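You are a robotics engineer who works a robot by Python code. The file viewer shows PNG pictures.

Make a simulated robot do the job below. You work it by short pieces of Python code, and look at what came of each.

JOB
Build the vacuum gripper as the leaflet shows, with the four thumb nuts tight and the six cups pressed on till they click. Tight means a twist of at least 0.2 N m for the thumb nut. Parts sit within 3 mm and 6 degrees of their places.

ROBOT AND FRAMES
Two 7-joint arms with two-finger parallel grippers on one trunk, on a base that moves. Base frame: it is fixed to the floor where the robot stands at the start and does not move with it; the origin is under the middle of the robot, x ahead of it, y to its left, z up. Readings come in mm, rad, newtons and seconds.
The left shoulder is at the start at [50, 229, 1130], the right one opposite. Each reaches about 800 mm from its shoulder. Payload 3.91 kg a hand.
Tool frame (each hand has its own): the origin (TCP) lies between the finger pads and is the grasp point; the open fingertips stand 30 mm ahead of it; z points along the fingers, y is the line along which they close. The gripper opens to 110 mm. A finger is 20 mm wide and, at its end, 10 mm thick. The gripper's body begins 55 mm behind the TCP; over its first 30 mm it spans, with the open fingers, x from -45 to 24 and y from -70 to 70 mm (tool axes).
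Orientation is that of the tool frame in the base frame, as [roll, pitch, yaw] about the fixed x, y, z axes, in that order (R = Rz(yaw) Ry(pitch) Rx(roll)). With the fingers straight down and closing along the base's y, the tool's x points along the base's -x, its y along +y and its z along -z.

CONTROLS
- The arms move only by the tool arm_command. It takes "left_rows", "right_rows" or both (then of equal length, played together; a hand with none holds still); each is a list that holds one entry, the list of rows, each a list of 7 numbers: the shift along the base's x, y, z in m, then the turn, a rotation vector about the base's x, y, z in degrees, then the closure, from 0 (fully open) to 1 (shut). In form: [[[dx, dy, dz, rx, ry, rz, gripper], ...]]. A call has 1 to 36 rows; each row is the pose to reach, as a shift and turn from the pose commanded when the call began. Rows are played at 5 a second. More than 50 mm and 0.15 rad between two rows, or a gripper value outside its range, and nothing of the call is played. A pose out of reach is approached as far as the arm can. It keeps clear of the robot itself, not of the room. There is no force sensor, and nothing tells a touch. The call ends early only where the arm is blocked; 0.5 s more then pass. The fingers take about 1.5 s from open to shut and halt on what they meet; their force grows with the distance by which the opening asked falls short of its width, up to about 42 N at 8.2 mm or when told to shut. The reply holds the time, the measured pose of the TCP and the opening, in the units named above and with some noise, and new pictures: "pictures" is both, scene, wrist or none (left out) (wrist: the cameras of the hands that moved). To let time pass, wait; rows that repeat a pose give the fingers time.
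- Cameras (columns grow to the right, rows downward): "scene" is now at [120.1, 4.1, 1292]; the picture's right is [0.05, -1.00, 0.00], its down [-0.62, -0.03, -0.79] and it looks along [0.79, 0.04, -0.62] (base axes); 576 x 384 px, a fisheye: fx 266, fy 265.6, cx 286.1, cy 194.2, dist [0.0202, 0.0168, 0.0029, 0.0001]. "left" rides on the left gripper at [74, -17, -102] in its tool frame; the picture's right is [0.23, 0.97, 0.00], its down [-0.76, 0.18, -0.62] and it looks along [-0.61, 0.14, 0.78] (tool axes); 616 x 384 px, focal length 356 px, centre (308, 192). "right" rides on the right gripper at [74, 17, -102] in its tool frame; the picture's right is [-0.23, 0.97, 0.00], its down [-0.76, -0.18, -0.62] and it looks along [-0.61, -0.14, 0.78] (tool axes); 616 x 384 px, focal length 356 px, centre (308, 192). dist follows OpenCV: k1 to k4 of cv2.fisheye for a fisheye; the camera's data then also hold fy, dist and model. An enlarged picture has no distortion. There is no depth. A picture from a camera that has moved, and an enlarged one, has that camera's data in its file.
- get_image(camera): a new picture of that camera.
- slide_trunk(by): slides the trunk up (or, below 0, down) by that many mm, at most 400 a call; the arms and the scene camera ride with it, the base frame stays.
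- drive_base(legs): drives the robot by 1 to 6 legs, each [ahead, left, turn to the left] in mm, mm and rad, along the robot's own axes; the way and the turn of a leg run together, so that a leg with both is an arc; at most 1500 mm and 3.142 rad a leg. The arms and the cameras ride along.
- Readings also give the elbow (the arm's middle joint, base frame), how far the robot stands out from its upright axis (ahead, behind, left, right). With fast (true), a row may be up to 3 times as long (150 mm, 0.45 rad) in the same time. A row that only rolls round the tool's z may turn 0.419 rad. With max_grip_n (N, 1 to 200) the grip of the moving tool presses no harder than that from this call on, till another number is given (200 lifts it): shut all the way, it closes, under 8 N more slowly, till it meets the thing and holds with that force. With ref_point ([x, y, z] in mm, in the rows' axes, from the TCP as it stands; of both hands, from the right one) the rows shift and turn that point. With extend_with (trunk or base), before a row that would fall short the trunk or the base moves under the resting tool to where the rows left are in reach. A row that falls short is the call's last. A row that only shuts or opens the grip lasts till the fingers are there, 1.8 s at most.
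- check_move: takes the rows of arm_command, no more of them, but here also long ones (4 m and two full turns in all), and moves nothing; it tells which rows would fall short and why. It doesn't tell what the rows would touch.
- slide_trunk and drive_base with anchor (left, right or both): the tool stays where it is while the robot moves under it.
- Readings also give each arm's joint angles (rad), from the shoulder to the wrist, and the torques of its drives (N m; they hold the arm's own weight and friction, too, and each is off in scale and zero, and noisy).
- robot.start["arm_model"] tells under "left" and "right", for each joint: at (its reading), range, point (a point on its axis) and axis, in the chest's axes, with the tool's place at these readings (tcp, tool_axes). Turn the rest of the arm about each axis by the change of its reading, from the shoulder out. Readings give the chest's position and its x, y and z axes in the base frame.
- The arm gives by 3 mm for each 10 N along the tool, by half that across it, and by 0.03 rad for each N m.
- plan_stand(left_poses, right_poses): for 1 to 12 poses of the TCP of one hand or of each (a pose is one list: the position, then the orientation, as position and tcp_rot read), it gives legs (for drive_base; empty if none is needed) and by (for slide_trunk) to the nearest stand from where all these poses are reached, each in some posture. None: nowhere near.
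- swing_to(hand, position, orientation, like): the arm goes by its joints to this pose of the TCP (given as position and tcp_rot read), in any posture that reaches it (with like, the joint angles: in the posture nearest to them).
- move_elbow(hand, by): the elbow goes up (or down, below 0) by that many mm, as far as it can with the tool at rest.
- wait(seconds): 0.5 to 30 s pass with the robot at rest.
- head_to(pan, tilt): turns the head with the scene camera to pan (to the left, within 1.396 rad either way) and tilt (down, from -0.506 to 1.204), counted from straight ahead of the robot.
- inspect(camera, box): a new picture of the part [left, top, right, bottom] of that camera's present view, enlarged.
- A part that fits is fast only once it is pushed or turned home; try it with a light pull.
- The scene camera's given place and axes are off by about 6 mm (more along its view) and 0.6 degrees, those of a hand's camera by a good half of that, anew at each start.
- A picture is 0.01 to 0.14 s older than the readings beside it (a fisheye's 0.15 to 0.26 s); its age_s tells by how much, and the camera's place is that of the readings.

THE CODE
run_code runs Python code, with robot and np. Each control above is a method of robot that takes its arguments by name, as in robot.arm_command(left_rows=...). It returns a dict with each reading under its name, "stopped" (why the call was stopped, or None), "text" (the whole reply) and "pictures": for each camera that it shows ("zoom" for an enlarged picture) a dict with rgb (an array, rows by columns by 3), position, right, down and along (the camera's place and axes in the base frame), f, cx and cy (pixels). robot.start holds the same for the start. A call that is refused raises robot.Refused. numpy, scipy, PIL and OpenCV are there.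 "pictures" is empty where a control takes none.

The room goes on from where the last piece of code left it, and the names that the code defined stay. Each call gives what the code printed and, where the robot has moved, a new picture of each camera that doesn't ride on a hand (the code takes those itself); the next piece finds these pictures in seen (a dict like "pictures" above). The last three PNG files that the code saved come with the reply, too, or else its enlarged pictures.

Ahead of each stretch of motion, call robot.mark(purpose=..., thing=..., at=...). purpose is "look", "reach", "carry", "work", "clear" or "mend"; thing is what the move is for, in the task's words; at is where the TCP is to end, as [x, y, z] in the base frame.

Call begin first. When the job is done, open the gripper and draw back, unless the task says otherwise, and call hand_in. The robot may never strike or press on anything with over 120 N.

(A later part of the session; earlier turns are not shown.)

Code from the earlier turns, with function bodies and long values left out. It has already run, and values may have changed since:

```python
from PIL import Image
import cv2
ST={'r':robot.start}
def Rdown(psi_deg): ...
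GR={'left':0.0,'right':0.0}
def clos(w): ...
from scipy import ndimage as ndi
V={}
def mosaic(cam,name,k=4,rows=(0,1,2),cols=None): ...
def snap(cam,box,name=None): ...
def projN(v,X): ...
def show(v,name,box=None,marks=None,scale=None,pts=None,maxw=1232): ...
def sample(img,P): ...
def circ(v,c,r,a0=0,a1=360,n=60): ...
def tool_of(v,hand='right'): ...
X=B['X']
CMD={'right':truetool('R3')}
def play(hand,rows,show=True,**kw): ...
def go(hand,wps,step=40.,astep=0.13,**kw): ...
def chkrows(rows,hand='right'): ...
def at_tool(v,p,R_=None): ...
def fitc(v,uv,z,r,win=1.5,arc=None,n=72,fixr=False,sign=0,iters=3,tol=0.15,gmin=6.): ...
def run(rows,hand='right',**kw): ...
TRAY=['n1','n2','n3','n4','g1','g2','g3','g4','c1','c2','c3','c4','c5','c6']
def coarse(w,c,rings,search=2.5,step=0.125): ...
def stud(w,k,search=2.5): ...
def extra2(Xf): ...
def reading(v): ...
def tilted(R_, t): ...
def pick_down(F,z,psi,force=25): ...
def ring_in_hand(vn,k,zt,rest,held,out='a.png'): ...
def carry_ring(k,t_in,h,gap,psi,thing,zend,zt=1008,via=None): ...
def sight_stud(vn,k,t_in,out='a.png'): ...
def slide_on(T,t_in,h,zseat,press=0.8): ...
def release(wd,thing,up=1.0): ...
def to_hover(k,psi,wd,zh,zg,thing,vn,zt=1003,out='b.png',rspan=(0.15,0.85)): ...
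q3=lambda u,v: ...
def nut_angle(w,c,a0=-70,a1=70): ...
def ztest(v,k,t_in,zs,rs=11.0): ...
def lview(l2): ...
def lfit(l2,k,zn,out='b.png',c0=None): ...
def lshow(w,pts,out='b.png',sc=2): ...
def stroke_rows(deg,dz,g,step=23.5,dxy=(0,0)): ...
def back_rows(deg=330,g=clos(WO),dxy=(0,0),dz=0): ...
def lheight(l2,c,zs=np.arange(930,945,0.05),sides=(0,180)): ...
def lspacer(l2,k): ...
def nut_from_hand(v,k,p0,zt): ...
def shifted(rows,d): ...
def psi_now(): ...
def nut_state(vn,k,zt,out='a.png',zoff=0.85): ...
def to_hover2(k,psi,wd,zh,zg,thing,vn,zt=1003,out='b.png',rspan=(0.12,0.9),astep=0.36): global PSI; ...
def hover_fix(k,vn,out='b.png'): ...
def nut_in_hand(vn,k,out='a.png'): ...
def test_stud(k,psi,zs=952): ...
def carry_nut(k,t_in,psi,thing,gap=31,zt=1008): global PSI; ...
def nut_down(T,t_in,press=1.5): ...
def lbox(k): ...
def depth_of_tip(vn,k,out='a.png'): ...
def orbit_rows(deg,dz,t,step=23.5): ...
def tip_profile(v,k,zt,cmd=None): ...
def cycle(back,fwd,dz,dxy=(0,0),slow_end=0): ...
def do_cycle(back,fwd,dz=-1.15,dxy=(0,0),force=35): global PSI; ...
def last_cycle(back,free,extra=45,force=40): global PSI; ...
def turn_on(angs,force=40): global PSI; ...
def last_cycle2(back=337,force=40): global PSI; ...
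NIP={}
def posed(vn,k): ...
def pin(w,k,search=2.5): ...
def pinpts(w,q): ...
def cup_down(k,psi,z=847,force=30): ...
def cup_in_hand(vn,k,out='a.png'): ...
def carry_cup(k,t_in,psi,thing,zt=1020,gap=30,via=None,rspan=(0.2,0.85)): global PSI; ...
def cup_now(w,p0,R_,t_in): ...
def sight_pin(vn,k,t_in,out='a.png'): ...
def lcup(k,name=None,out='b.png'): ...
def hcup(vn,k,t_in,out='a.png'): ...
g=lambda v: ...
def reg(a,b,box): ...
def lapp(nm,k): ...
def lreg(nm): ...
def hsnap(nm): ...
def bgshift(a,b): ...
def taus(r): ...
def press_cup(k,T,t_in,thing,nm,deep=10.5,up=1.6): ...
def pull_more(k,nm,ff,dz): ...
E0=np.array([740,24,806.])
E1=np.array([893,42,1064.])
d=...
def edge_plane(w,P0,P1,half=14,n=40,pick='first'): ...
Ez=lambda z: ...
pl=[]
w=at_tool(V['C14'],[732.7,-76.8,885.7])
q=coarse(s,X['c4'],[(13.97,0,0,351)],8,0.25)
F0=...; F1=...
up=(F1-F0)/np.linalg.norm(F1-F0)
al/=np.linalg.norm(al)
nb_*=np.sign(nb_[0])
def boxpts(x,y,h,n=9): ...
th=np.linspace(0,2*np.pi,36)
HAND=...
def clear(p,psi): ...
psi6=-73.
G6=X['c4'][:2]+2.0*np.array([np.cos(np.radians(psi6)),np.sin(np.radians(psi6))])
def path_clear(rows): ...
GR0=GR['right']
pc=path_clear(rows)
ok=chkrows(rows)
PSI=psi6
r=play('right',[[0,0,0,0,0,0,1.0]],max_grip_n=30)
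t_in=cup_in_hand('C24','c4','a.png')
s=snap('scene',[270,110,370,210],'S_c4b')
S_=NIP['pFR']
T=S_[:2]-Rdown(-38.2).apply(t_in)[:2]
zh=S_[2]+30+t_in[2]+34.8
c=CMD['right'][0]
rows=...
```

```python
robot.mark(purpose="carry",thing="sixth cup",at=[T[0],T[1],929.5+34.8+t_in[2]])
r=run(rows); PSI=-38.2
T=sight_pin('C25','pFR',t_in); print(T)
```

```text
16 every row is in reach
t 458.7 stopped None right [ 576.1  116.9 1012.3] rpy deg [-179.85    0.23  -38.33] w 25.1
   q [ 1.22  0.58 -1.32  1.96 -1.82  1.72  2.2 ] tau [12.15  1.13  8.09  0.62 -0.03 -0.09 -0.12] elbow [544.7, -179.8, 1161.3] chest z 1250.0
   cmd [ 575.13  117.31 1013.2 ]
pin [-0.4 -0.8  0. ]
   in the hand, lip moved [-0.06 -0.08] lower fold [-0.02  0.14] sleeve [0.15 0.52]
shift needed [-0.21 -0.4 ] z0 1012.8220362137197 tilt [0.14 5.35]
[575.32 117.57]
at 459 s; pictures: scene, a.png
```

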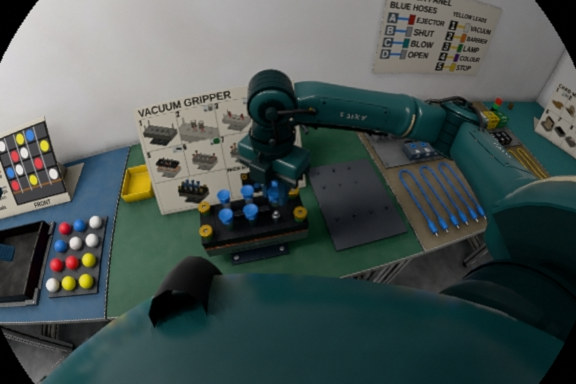

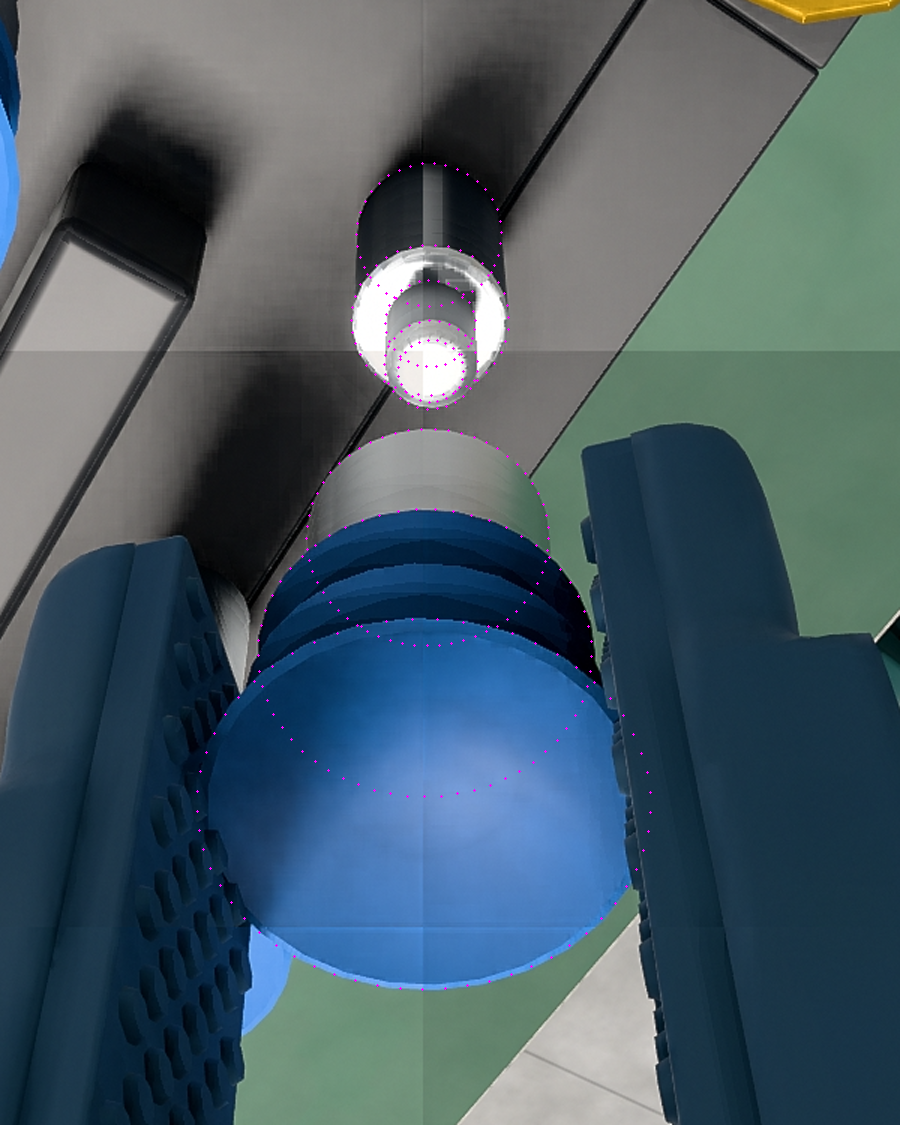

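```python
zs,ff=press_cup('pFR',T,t_in,"sixth cup",'D6',up=3.4)
d=taus(ST['r'])-ff
if d.sum()<1.4: d=pull_more('pFR','D6',ff,1.0)
```

```text
t 459.9 stopped None right [574.8 117.  981.8] rpy deg [-179.74    0.23  -38.33] w 25.1
   q [ 1.16  0.59 -1.35  1.94 -1.89  1.67  2.18] tau [ 9.14  1.07  5.83 -0.1  -0.42 -0.4  -0.08] elbow [540.2, -178.1, 1148.0] chest z 1249.5
   cmd [575.32 117.57 976.7 ]
   left cam: base [ 9.7 -2. ] sleeve bottom 934.65
   free torques [12.15  8.09] [9.14 5.83]
Traceback (most recent call last):
  File "code181", line 2, in <module>
    zs,ff=press_cup('pFR',T,t_in,"sixth cup",'D6',up=3.4)
          ~~~~~~~~~^^^^^^^^^^^^^^^^^^^^^^^^^^^^^^^^^^^^^^
  File "code166", line 14, in press_cup
    assert f0[0]-f1[0]<2.5 and r['right_position'][2]-(zs+3.5)<4
           ^^^^^^^^^^^^^^^^^^^^^^^^^^^^^^^^^^^^^^^^^^^^^^^^^^^^^
AssertionError
at 460 s; pictures: scene, 1822_zoom.png, 1823_zoom.png, 1824_zoom.png
```

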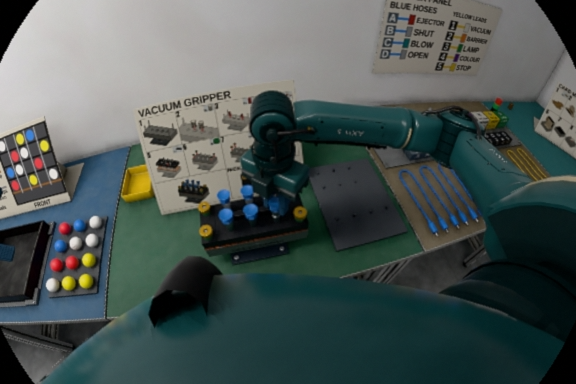

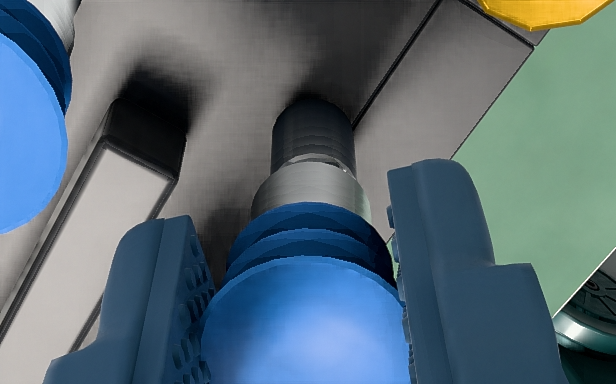

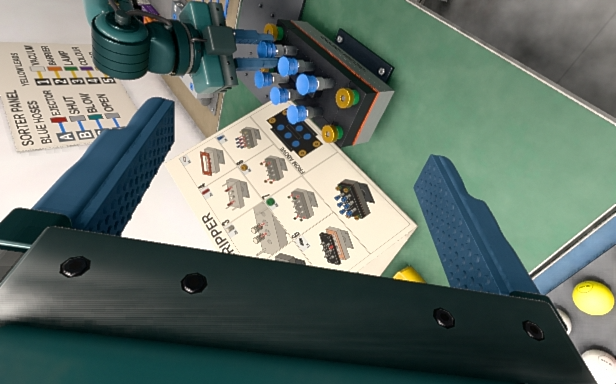

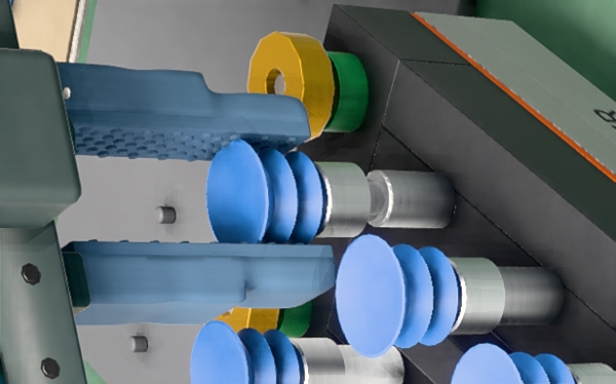

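```python
v=snap('right',[250,70,370,145],'D6z'); p0=np.r_[CMD['right'][0][:2],981.3]; w=at_tool(v,p0); R_=tool_of(v)[1]
s0=p0+R_.apply(t_in+[0,0,34.8]); s=coarse(w,s0,[(9.0,0,100,260)],3,0.05)
nb1=coarse(w,NIP['pFR'],[(7.0,-31,100,260),(7.0,-10.5,135,225)],3,0.05)
print('sleeve in hand',R_.inv().apply(s-s0),'sleeve z',s[2],'sleeve - pin (hand cam)',(s-nb1)[:2],'in tool',R_.inv().apply(s-nb1)[:2])
show(w,'a.png',pts=[circ(w,s,9),circ(w,nb1-[0,0,31],7,n=30),circ(w,nb1-[0,0,10.5],7,n=30)],scale=1.8)
l=dict(V['LD6a']); nb2=coarse(l,NIP['pFR']+[6.5,0,0],[(7.0,-31,100,260),(7.0,-10.5,100,260)],5,0.05)
s2=coarse(l,np.r_[nb2[:2],s[2]],[(9.0,0,100,260),(11.4,16.5,140,220),(12,24.5,140,220)],4,0.05); print('sleeve - pin (left cam)',(s2-nb2)[:2],'in tool',R_.inv().apply(np.r_[(s2-nb2)[:2],0])[:2])
u=projN(l,s2)[0]; show(l,'b.png',[u[0]-100,u[1]-60,u[0]+120,u[1]+60],pts=[circ(l,s2,9,n=30),circ(l,nb2-[0,0,31],7,n=30),circ(l,nb2-[0,0,10.5],7,n=30),circ(l,nb2-[0,0,10],4,n=20)],scale=5)
for ww,nm in ((w,'hand'),(l,'left')):
    d=s-ww['position']; print(nm,'d(xy)/dz of the sight line',d[:2]/d[2])
```

```text
sleeve in hand [ 0.11  0.55 -0.  ] sleeve z 937.6099288821919 sleeve - pin (hand cam) [ 1.51 -1.4 ] in tool [2.06 0.17]
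sleeve - pin (left cam) [ 0.75 -0.05] in tool [ 0.62 -0.43]
hand d(xy)/dz of the sight line [ 0.34 -0.42]
left d(xy)/dz of the sight line [-0.72  1.15]
at 460 s; pictures: a.png, b.png
```

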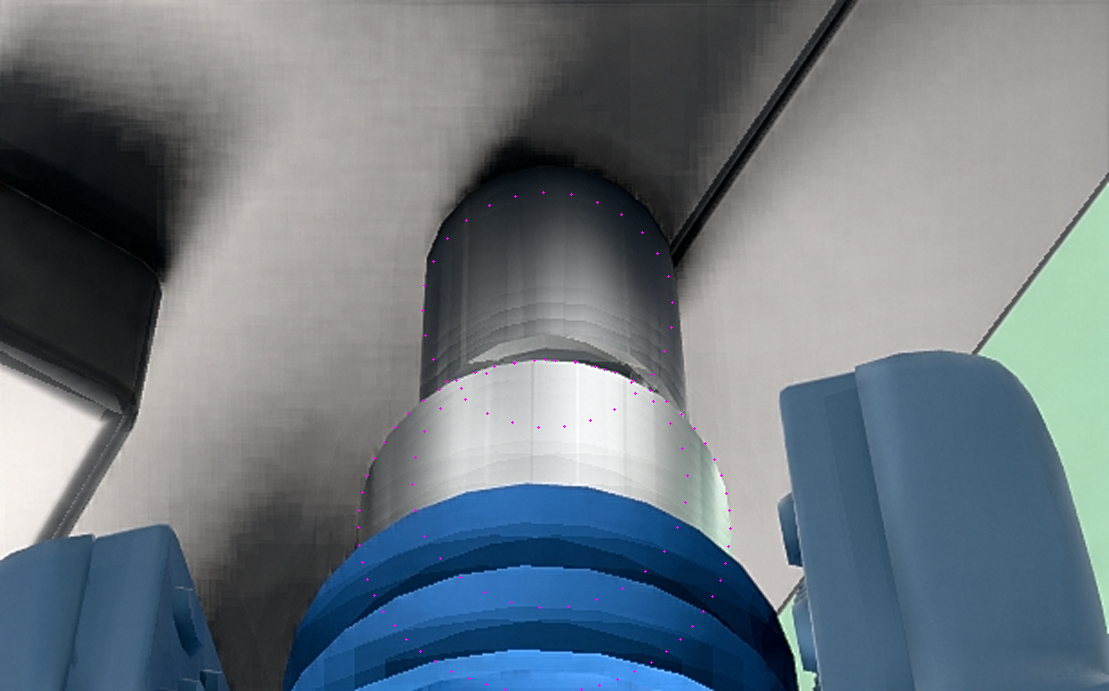

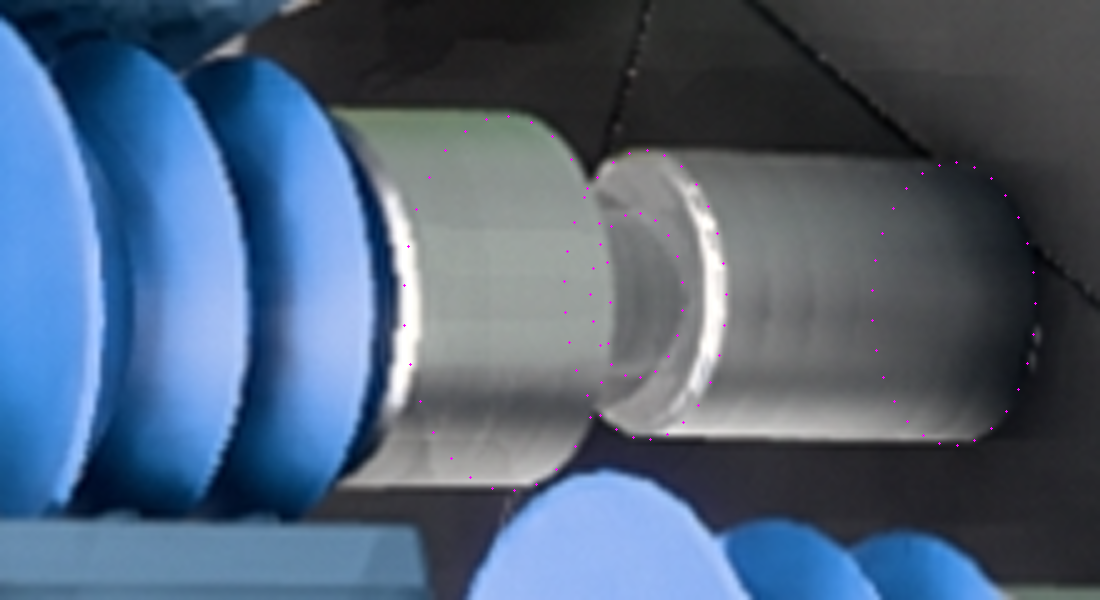

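```python
g0=nb1+R_.apply([1.65,0.35,0]); nb1=coarse(w,g0,[(7.0,-31,100,260),(7.0,-10.5,150,210)],0.8,0.04)
e1=(s-nb1)[:2]; e2=(s2-nb2)[:2]; k1=np.array([0.34,-0.42]); k2=np.array([-0.72,1.15])
A=np.vstack([np.c_[np.eye(2),-k1],np.c_[np.eye(2),-k2]*0.6]); b=np.r_[e1,e2*0.6]; x=np.linalg.lstsq(A,b,rcond=None)[0]
print(e1,e2,'offset',x[:2],'z',s[2]+x[2],'res',A@x-b)
show(w,'a.png',pts=[circ(w,s,9),circ(w,nb1-[0,0,31],7,n=30),circ(w,nb1-[0,0,10.5],7,n=30)],scale=1.8); w.pop('blur',None)
EOFF=x[:2]
```

```text
[ 0.8 -0.3] [ 0.75 -0.05] offset [ 0.78 -0.23] z 937.4863464843125 res [ 0.02  0.02 -0.04 -0.03]
at 460 s; pictures: a.png
```

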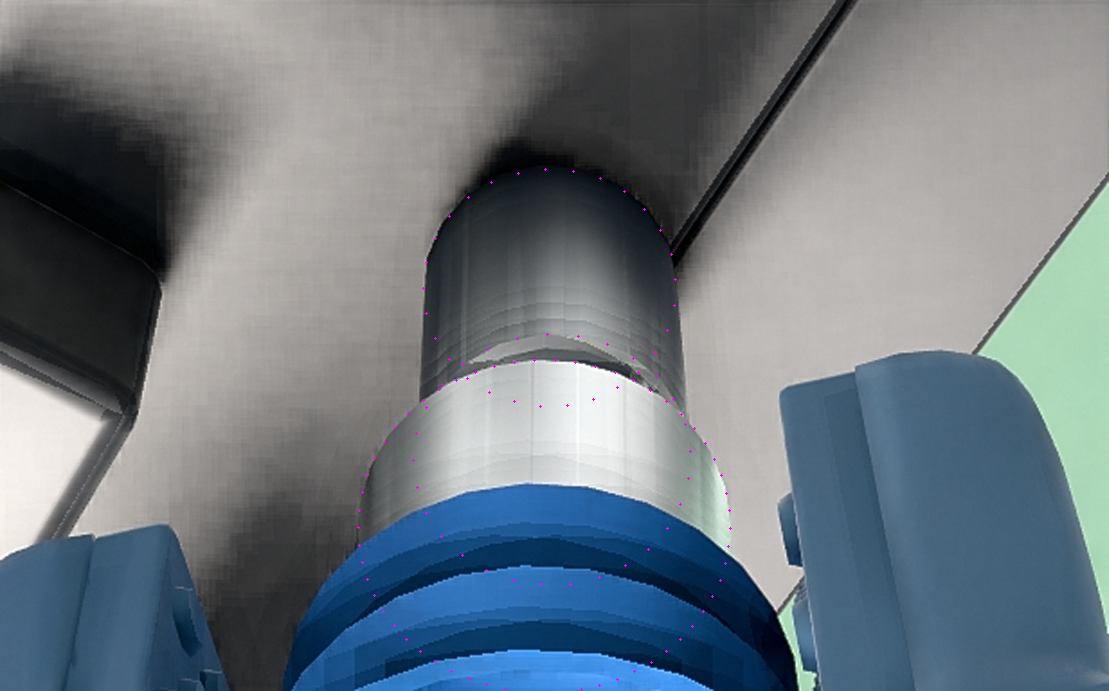

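```python
zs=929.5+34.8+t_in[2]; f0=np.array([12.15,8.09]); T=T-1.15*EOFF
robot.mark(purpose="mend",thing="sixth cup",at=[T[0],T[1],zs+3.5])
r=go('right',[dict(p=[T[0],T[1],982.0],n=2),dict(p=[T[0],T[1],zs+3.5],step=2.0)]); f1=taus(r); print(f1-f0)
hsnap('D6a'); lcup('pFR','LD6a2')
```

```text
t 461.2 stopped None right [574.9 117.  977.4] rpy deg [-179.85    0.23  -38.33] w 25.1
   q [ 1.16  0.59 -1.36  1.94 -1.9   1.66  2.18] tau [11.78  0.98  7.77  1.19 -0.01 -0.09 -0.07] elbow [538.9, -182.8, 1143.7] chest z 1249.8
   cmd [574.43 117.84 976.7 ]
[-0.37 -0.32]
   left cam: base [ 9.8 -3.6] sleeve bottom 930.35
at 461 s; pictures: scene, b.png
```

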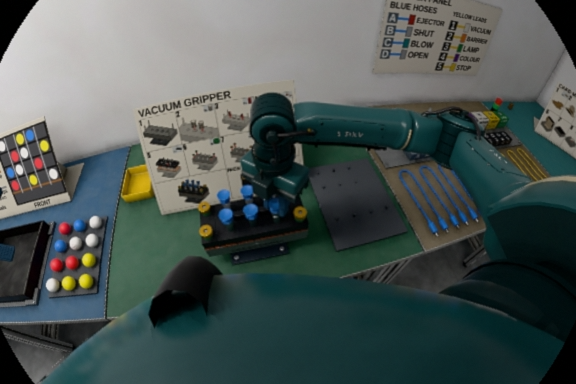

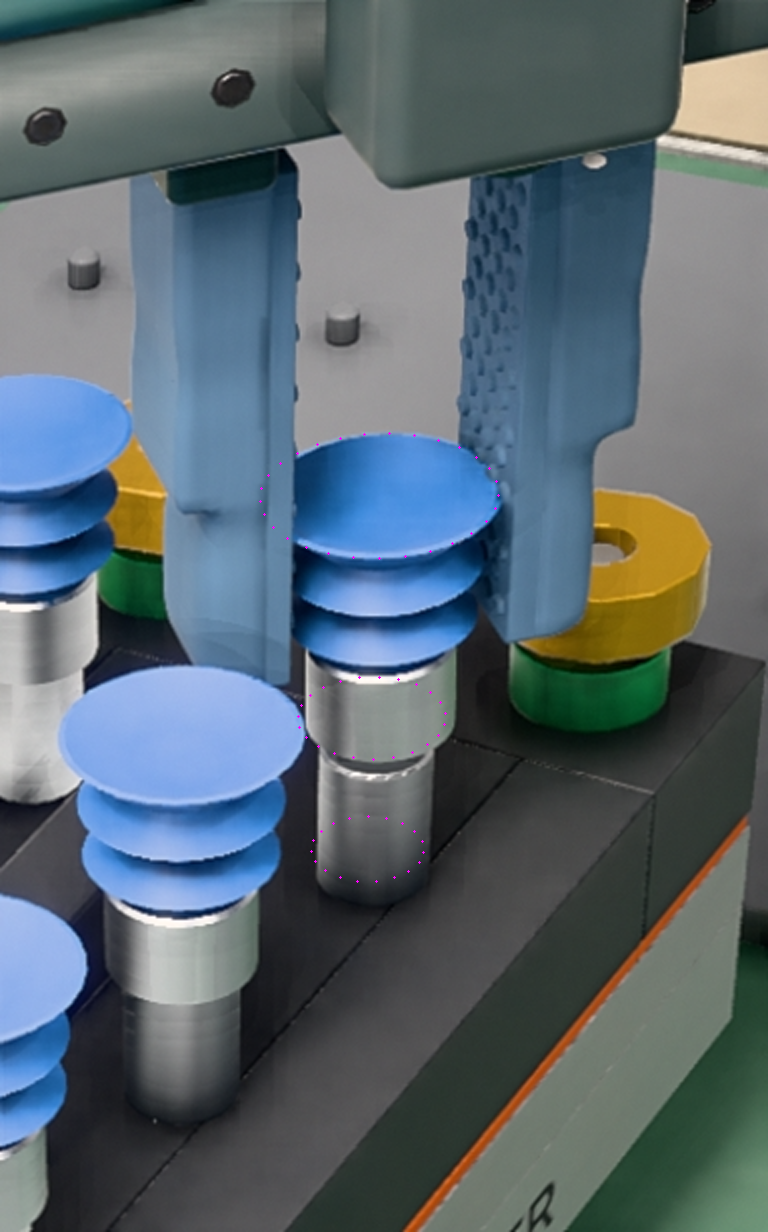

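```python
ff=(f0+f1)/2
robot.mark(purpose="work",thing="sixth cup",at=[T[0],T[1],zs])
r=go('right',[dict(p=[T[0],T[1],zs-11.0],step=3)],max_grip_n=42); hsnap('D6b'); lcup('pFR','LD6b',None); print('   pressed:',bgshift('D6a','D6b'),'torque change',taus(r)-ff)
r=go('right',[dict(p=[T[0],T[1],zs-2],step=5),dict(p=[T[0],T[1],zs+2.8],n=3)]); hsnap('D6c'); lcup('pFR','LD6c'); d=taus(r)-ff; print('   pulled:',bgshift('D6b','D6c'),'torque change',d)
Image.fromarray(np.vstack([np.hstack([V['D6a']['rgb'],V['D6b']['rgb']]),np.hstack([V['D4d']['rgb'],V['D6c']['rgb']])])).save('a.png')
```

```text
t 462.5 stopped None right [575.1 117.8 974.8] rpy deg [-179.51    0.06  -38.33] w 24.5
   q [ 1.15  0.59 -1.36  1.93 -1.91  1.65  2.17] tau [ 4.4   0.91  1.81 -1.61 -0.23 -0.84 -0.12] elbow [536.6, -180.4, 1143.6] chest z 1250.5
   cmd [574.43 117.84 962.2 ]
   left cam: base [ 9.4 -2.6] sleeve bottom 926.65
   pressed: rose -5.19 mm (side 1.3 px, match 0.65) torque change [-7.56 -6.12]
t 463.6 stopped None right [575.1 117.7 974.8] rpy deg [-179.56    0.17  -38.33] w 24.5
   q [ 1.15  0.59 -1.36  1.94 -1.91  1.66  2.18] tau [14.74  1.62 10.18  1.89  0.09  0.21 -0.06] elbow [535.7, -181.5, 1144.1] chest z 1250.4
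   cmd [574.43 117.84 976.  ]
   left cam: base [7.8 0. ] sleeve bottom 926.15
   pulled: rose 0.12 mm (side -0.7 px, match 0.93) torque change [2.78 2.25]
at 464 s; pictures: scene, b.png, a.png
```

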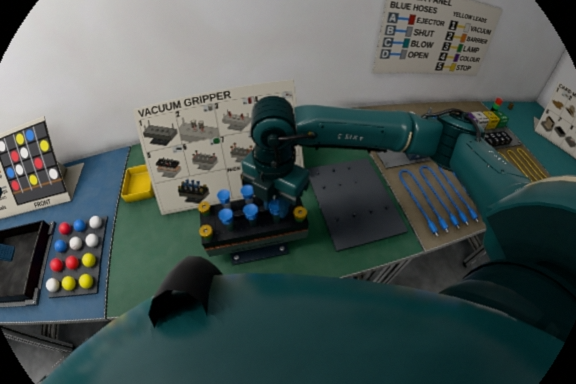

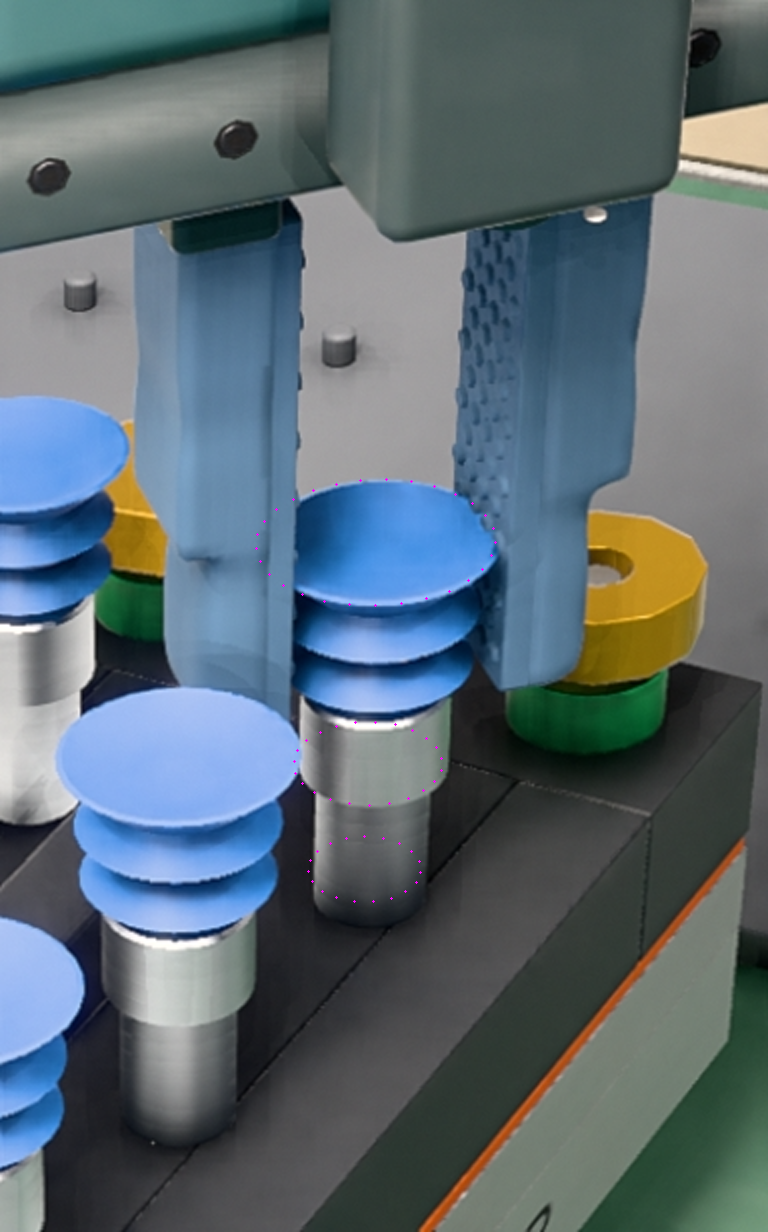

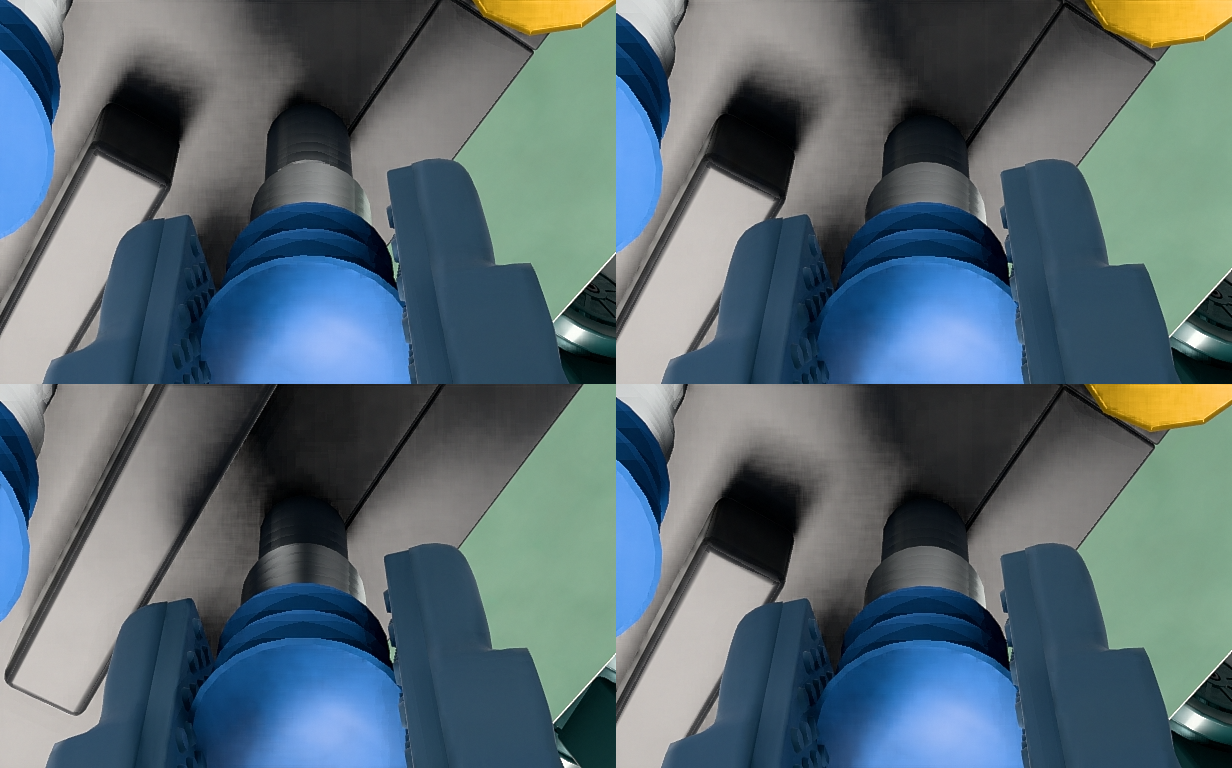

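```python
c=CMD['right'][0]; END=[585,25,1130]
GR0=GR['right']; GR['right']=clos(38)
rows=flowy([[c[0],c[1],1050],END],yaw=-15,g1=0.0,rad=[35],rspan=(0.35,1.0),gspan=(0.3,1.0),vmax=26)
GR['right']=GR0
assert chkrows(rows)
robot.mark(purpose="clear",thing="sixth cup",at=END)
play('right',[[0,0,0,0,0,0,clos(38)]]*2,show=False)
r=run(rows); PSI-=15
v=mosaic('right','FIN'); show(v,'a.png',[0,0,2464,1152])
l=snap('left',[228,8,400,152],'LFIN'); lshow(l,[],'b.png',sc=2)
s=snap('scene',[180,165,330,275],'SFIN'); show(s,'c.png',scale=1.3)
```

```text
10 every row is in reach
10 every row is in reach
t 466.9 stopped None right [ 585.1   24.3 1131.1] rpy deg [-179.91   -0.11  -53.06] w 110.0
   q [ 1.55  0.89 -1.29  2.07 -1.46  1.8   2.33] tau [11.31  0.39  7.97 -1.51  0.03  0.07 -0.1 ] elbow [518.1, -256.3, 1251.8] chest z 1247.9
   cmd [ 585.   25. 1130.]
at 467 s; pictures: scene, a.png, b.png, c.png
```

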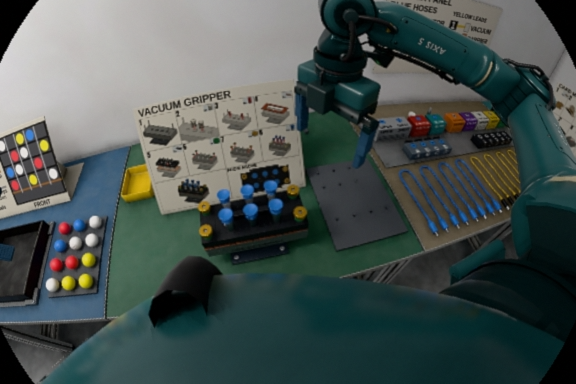

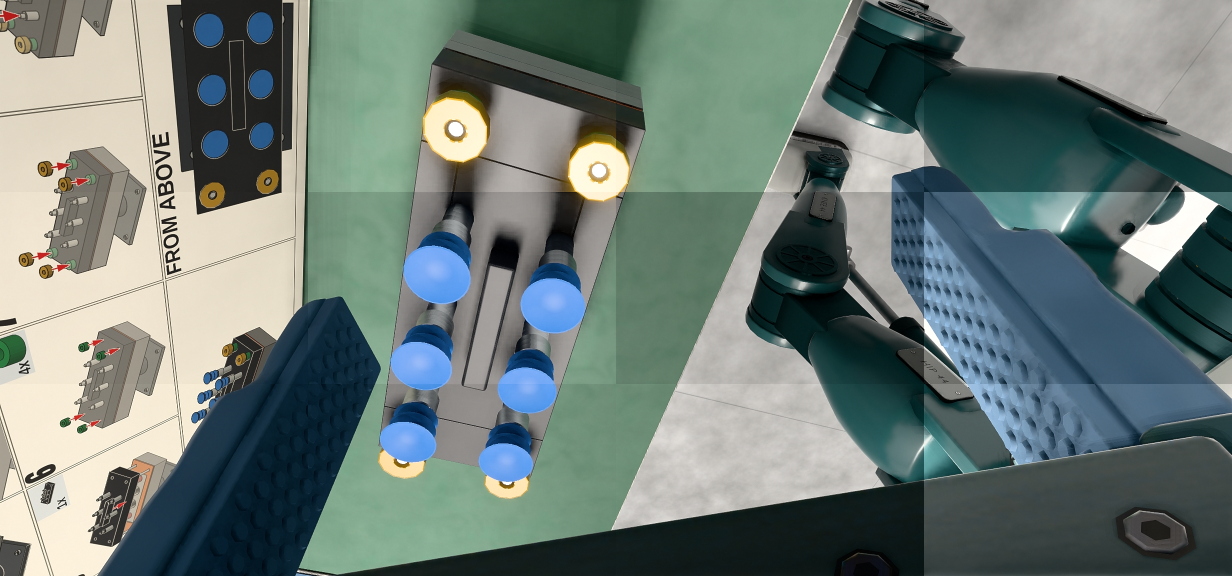

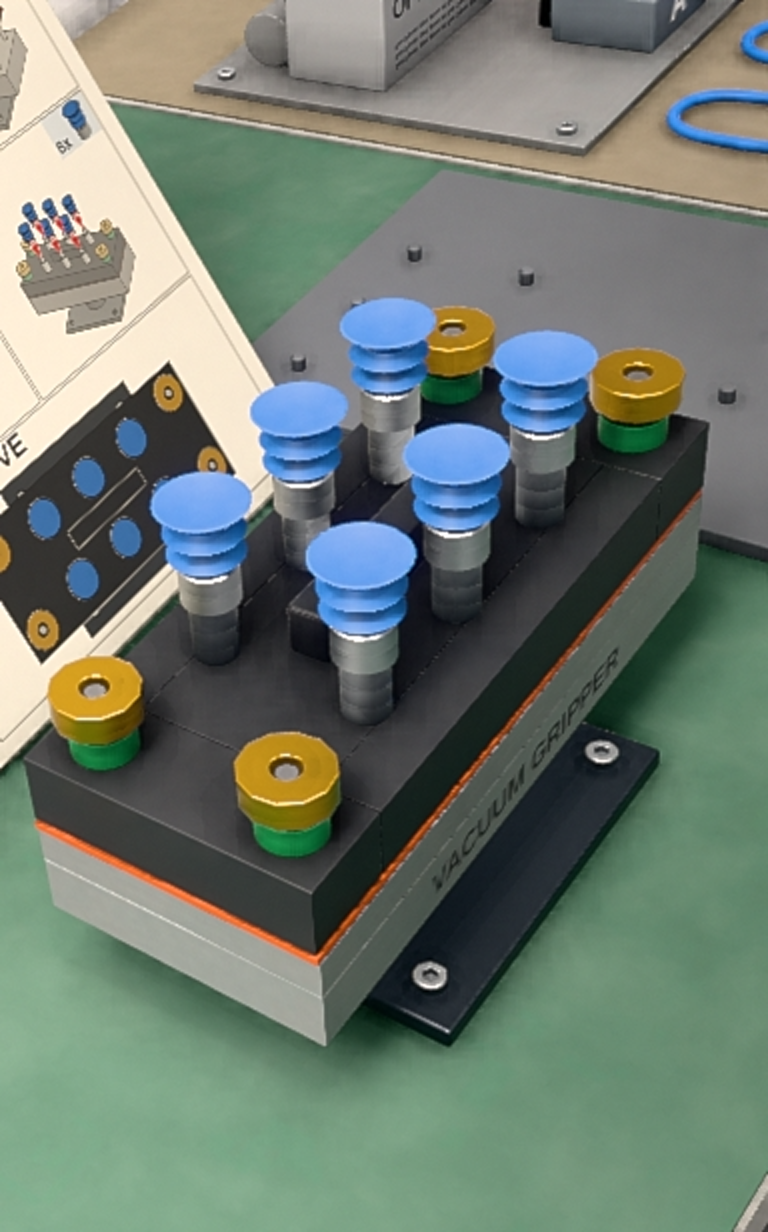

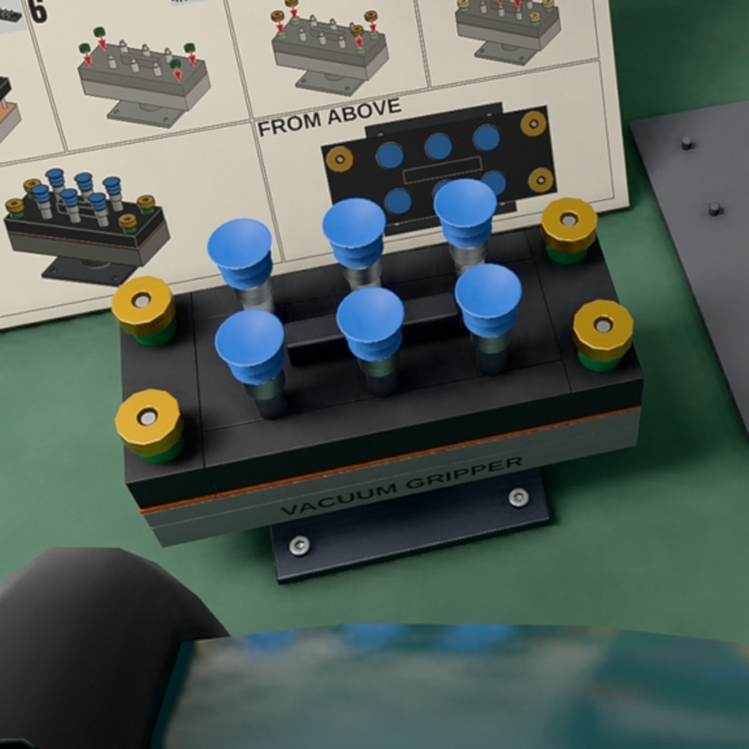

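```python
vr=V['FIN']; wr=at_tool(vr,0.5*CMD['right'][0]+0.5*reading(vr))
wl=snap('left',[238,12,362,150],'LFIN2')
wl2=[snap('left',b) for b in ([240,35,343,99],[245,65,348,129],[235,10,338,74],[290,85,393,149])]
def ray(w,c): d=c-w['position']; return w['position'],d/np.linalg.norm(d)
def tri(rs):
    A=sum(np.eye(3)-np.outer(d,d) for p,d in rs); b=sum((np.eye(3)-np.outer(d,d))@p for p,d in rs); x=np.linalg.solve(A,b); return x,[np.linalg.norm((np.eye(3)-np.outer(d,d))@(x-p)) for p,d in rs]
out={}; Pr=[];Pl=[]
items={k:(np.r_[NIP[k][:2],964.3],13.97) for k in NIP}; items.update({k:(np.r_[X[k][:2],932.35],4.43) for k in ('sFR','sBR')})
for k,(P,rr) in items.items():
    rings=[(rr,0,0,351)]
    c1=coarse(wr,P,rings,4,0.2); f1=fitc(wr,c1,P[2],rr,win=0.6,gmin=1.5,iters=2,fixr=True)
    wb=min(wl2,key=lambda w:np.abs((projN(w,P+[6.5,0,0])[0]-[308,192])/[308,192]).max())
    c2=coarse(wb,P+[6.5,0,0],rings,6,0.2); f2=fitc(wb,c2,P[2],rr,win=0.7,gmin=1.0,iters=2,fixr=True,tol=0.25)
    x,res=tri([ray(wr,f1['c']),ray(wb,f2['c'])]); out[k]=(P,f1['c'],f2['c'],x); Pr.append(f1['E'])
    print(k,'right',(f1['c']-P)[:2],'%.2f'%f1['inl'],'left',(f2['c']-P)[:2],'%.2f'%f2['inl'],'xyz-model',x-P)
ks=list(NIP); D=np.array([out[k][3]-out[k][0] for k in ks]); A=np.array([[1,NIP[k][0]-592,NIP[k][1]-171] for k in ks]); R__=D-A@np.linalg.lstsq(A,D,rcond=None)[0]
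print('about the common mean:');print(dict(zip(ks,(D-D.mean(0))[:,2].round(2)))); print('off the common plane:');print(dict(zip(ks,R__[:,2].round(2))))
show(wr,'a.png',[700,50,1350,1050],pts=Pr,scale=1.1); wr.pop('blur',None)
```

```text
pBL right [0.26 1.92] 1.00 left [4.62 2.61] 1.00 xyz-model [1.88 2.98 0.48]
pFL right [-0.05  2.18] 1.00 left [5.06 2.66] 1.00 xyz-model [2.   2.96 0.8 ]
pBM right [-0.06  1.46] 1.00 left [4.22 3.1 ] 1.00 xyz-model [ 1.76  2.97 -0.04]
pFM right [-0.39  1.75] 1.00 left [4.76 3.2 ] 1.00 xyz-model [1.83 3.01 0.36]
pBR right [-0.34  1.01] 1.00 left [3.89 3.72] 1.00 xyz-model [ 1.75  2.84 -0.6 ]
pFR right [-1.04  1.81] 1.00 left [5.21 2.17] 1.00 xyz-model [1.57 2.68 1.05]
sFR right [-0.02  0.59] 1.00 left [3.95 6.25] 1.00 xyz-model [ 2.42  2.75 -1.8 ]
sBR right [0.05 0.51] 1.00 left [3.23 6.18] 0.94 xyz-model [ 2.52  2.85 -2.38]
about the common mean:
{'pBL': np.float64(0.13), 'pFL': np.float64(0.46), 'pBM': np.float64(-0.38), 'pFM': np.float64(0.02), 'pBR': np.float64(-0.94), 'pFR': np.float64(0.71)}
off the common plane:
{'pBL': np.float64(0.33), 'pFL': np.float64(-0.14), 'pBM': np.float64(0.01), 'pFM': np.float64(-0.38), 'pBR': np.float64(-0.34), 'pFR': np.float64(0.52)}
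at 467 s; pictures: a.png
```

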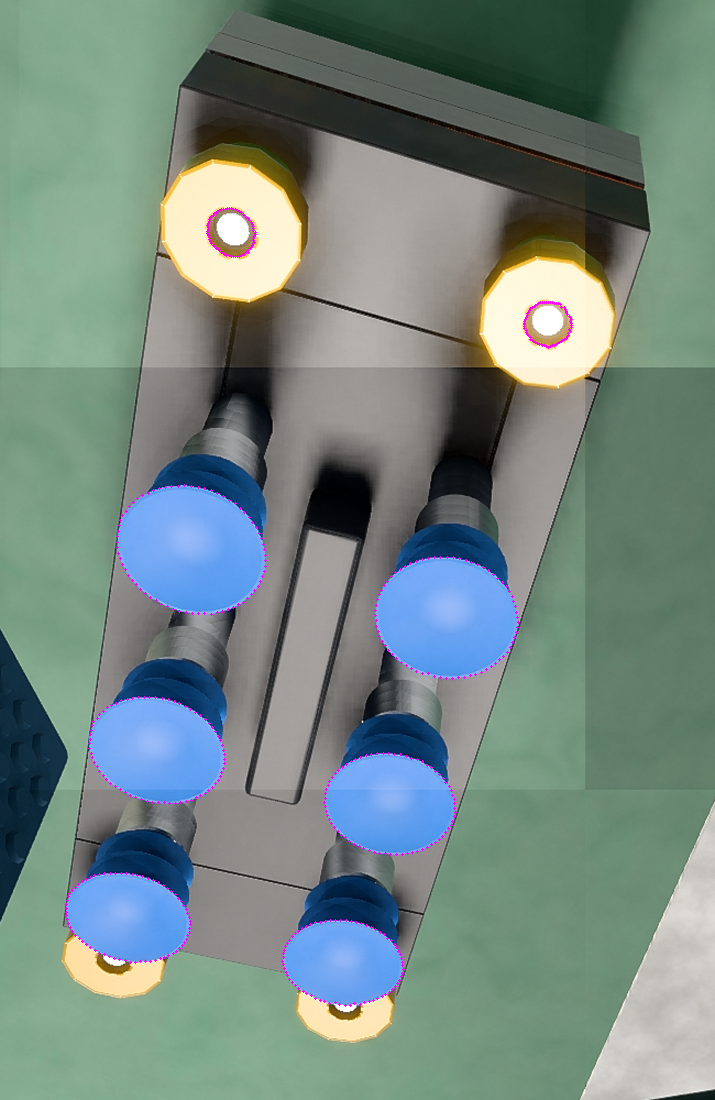

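```python
five=[k for k in ks if k!='pFR']; A5=np.array([[1,NIP[k][0]-592,NIP[k][1]-171] for k in five]); co=np.linalg.lstsq(A5,np.array([out[k][3][2]-out[k][0][2] for k in five]),rcond=None)[0]
print({k:round(float(out[k][3][2]-out[k][0][2]-co@[1,NIP[k][0]-592,NIP[k][1]-171]),2) for k in ks})
X['cFR']=np.r_[NIP['pFR'][:2],965.5]; F=X['cFR']
robot.mark(purpose="mend",thing="sixth cup",at=[F[0],F[1],970])
r=run(flowy([[F[0],F[1],1085],[F[0],F[1],1008]],yaw=-38.2-PSI,g1=clos(38),rad=[50],rspan=(0.0,0.7),gspan=(0.0,0.6),vmax=26)); PSI=-38.2
e=hover_fix('cFR','C26','a.png')
```

```text
{'pBL': 0.01, 'pFL': -0.04, 'pBM': 0.01, 'pFM': 0.04, 'pBR': -0.03, 'pFR': 1.25}
9 every row is in reach
t 469.1 stopped None right [ 573.4  118.9 1009.9] rpy deg [179.97   0.11 -38.56] w 38.4
   q [ 1.34  0.6  -1.47  1.96 -1.75  1.61  2.23] tau [12.47  0.79  8.17  0.38 -0.05 -0.07 -0.03] elbow [553.3, -183.1, 1191.3] chest z 1247.9
   cmd [ 573.51  118.74 1008.  ]
part (array([572.07, 119.51, 965.5 ]), 'r 14.03 inl 1.00 rms 0.03')
part offset from map [-1.44  0.77  0.  ] p0-cmd [ 0.08 -0.23  0.53]
at 469 s; pictures: scene, a.png
```

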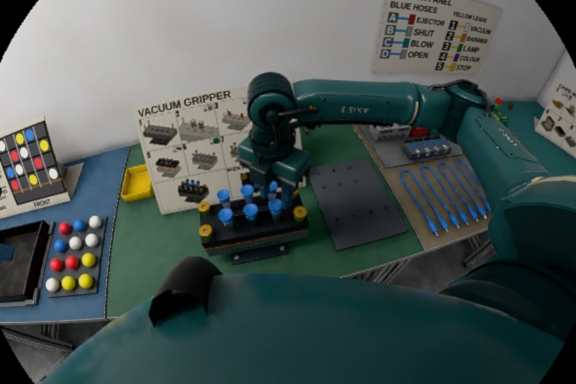

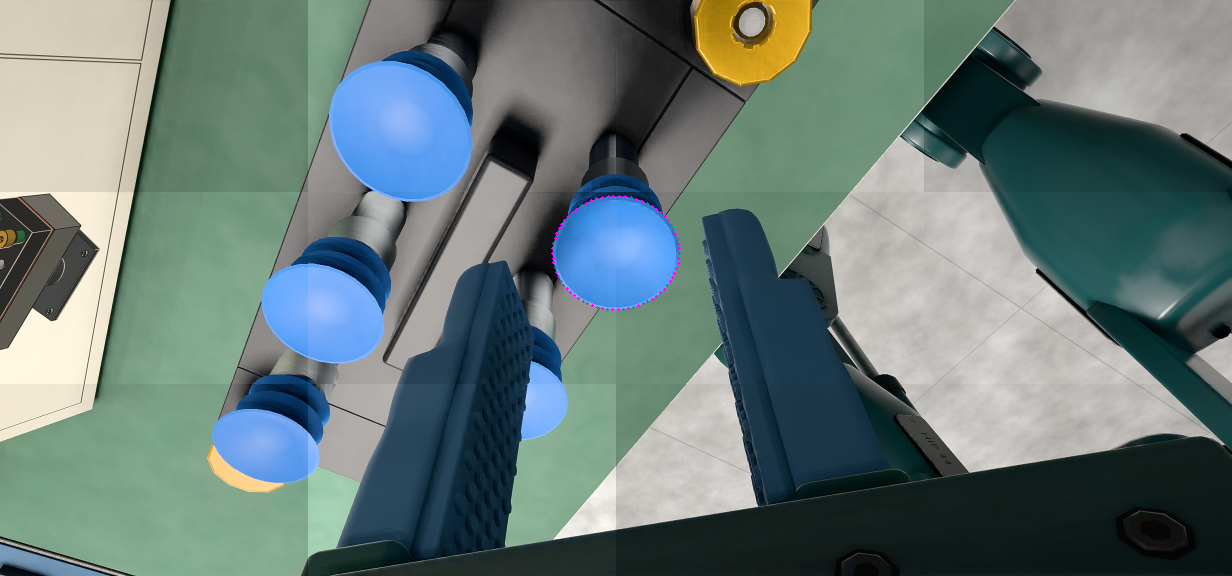

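```python
r=go('right',[dict(p=[F[0],F[1],998],n=1),dict(p=[F[0],F[1],970],step=10)]); assert not r['stopped']
f0=taus(r)
r=play('right',[[0,0,0,0,0,0,1.0]],max_grip_n=30)
t_in=cup_in_hand('C27','cFR',None); zg=CMD['right'][0][2]; hsnap('E0')
c=CMD['right'][0]; r=go('right',[dict(p=c+[0,0,11.5],step=4)]); f1=taus(r); print(f0,f1)
def sleeve_offset(k,t_in,tag):
    v=snap('right',[250,70,370,145],tag); p0=0.6*CMD['right'][0]+0.4*reading(v); w=at_tool(v,p0); R_=tool_of(v)[1]
    s0=p0+R_.apply(t_in+[0,0,34.8]); s=coarse(w,s0,[(9.0,0,100,260)],2,0.05)
    n1=coarse(w,np.r_[s[:2],939.5],[(7.0,-31,100,260),(7.0,-10.5,135,225)],1.4,0.04)
    l0=snap('left',[0,0,616,384]); u,v_=projN(l0,NIP[k]+[6.6,0.3,0])[0]; l=snap('left',[u-55,max(v_,31)-31,u+45,max(v_,31)+31],'L'+tag)
    n2=coarse(l,NIP[k]+[6.5,0,0],[(7.0,-31,100,260),(7.0,-10.5,100,260)],5,0.05)
    s2=coarse(l,np.r_[n2[:2],s[2]],[(9.0,0,100,260),(11.4,16.5,140,220),(12,24.5,140,220)],3.5,0.05)
    e1=(s-n1)[:2]; e2=(s2-n2)[:2]; d=s-w['position']; k1=d[:2]/d[2]; d=s-l['position']; k2=d[:2]/d[2]
    A=np.vstack([np.c_[np.eye(2),-k1],np.c_[np.eye(2),-k2]*0.6]); b=np.r_[e1,e2*0.6]; x=np.linalg.lstsq(A,b,rcond=None)[0]
    print('sleeve in hand',R_.inv().apply(s-s0)[:2],e1,e2,'offset',x[:2],'sleeve z %.2f'%(s[2]+x[2]),'res',A@x-b)
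    show(w,'a.png',pts=[circ(w,s,9),circ(w,n1-[0,0,31],7,n=30),circ(w,n1-[0,0,10.5],7,n=30)],scale=1.6)
    u=projN(l,s2)[0]; show(l,'b.png',[u[0]-100,u[1]-60,u[0]+120,u[1]+60],pts=[circ(l,s2,9,n=30),circ(l,n2-[0,0,31],7,n=30),circ(l,n2-[0,0,10.5],7,n=30)],scale=4.5)
    w.pop('blur',None); l.pop('blur',None); return x[:2],s[2]+x[2]
EOFF,zsl=sleeve_offset('pFR',t_in,'E1')
```

```text
t 470.4 stopped None right [572.5 119.4 970.7] rpy deg [179.97   0.23 -38.45] w 38.4
   q [ 1.27  0.59 -1.52  1.93 -1.84  1.55  2.22] tau [12.43  1.74  8.04  1.   -0.05 -0.05 -0.02] elbow [548.9, -179.9, 1172.3] chest z 1247.9
   cmd [573.51 118.74 970.  ]
t 471.6 stopped None right [572.3 119.3 971.1] rpy deg [-179.91    0.17  -37.99] w 25.3
   q [ 1.28  0.59 -1.52  1.93 -1.84  1.55  2.21] tau [12.19  1.34  8.12  0.71 -0.01 -0.04 -0.07] elbow [546.4, -183.3, 1170.6] chest z 1247.9
   cmd [573.51 118.74 970.  ]
lip in tool [-0.35 -0.46  4.7 ] p0 [572.71 118.9  970.2 ]
t 472.6 stopped None right [572.5 118.4 982.3] rpy deg [-179.91    0.17  -37.93] w 25.3
   q [ 1.3   0.6  -1.52  1.94 -1.81  1.56  2.21] tau [12.88  1.6   8.29  0.73  0.03  0.05 -0.06] elbow [549.9, -181.8, 1180.5] chest z 1250.8
   cmd [573.51 118.74 981.7 ]
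[12.43  8.04] [12.88  8.29]
sleeve in hand [0.44 0.16] [0.12 0.16] [ 0.5  -0.15] offset [0.23 0.08] sleeve z 942.54 res [ 0.03  0.02 -0.05 -0.04]
at 473 s; pictures: scene, a.png, b.png
```

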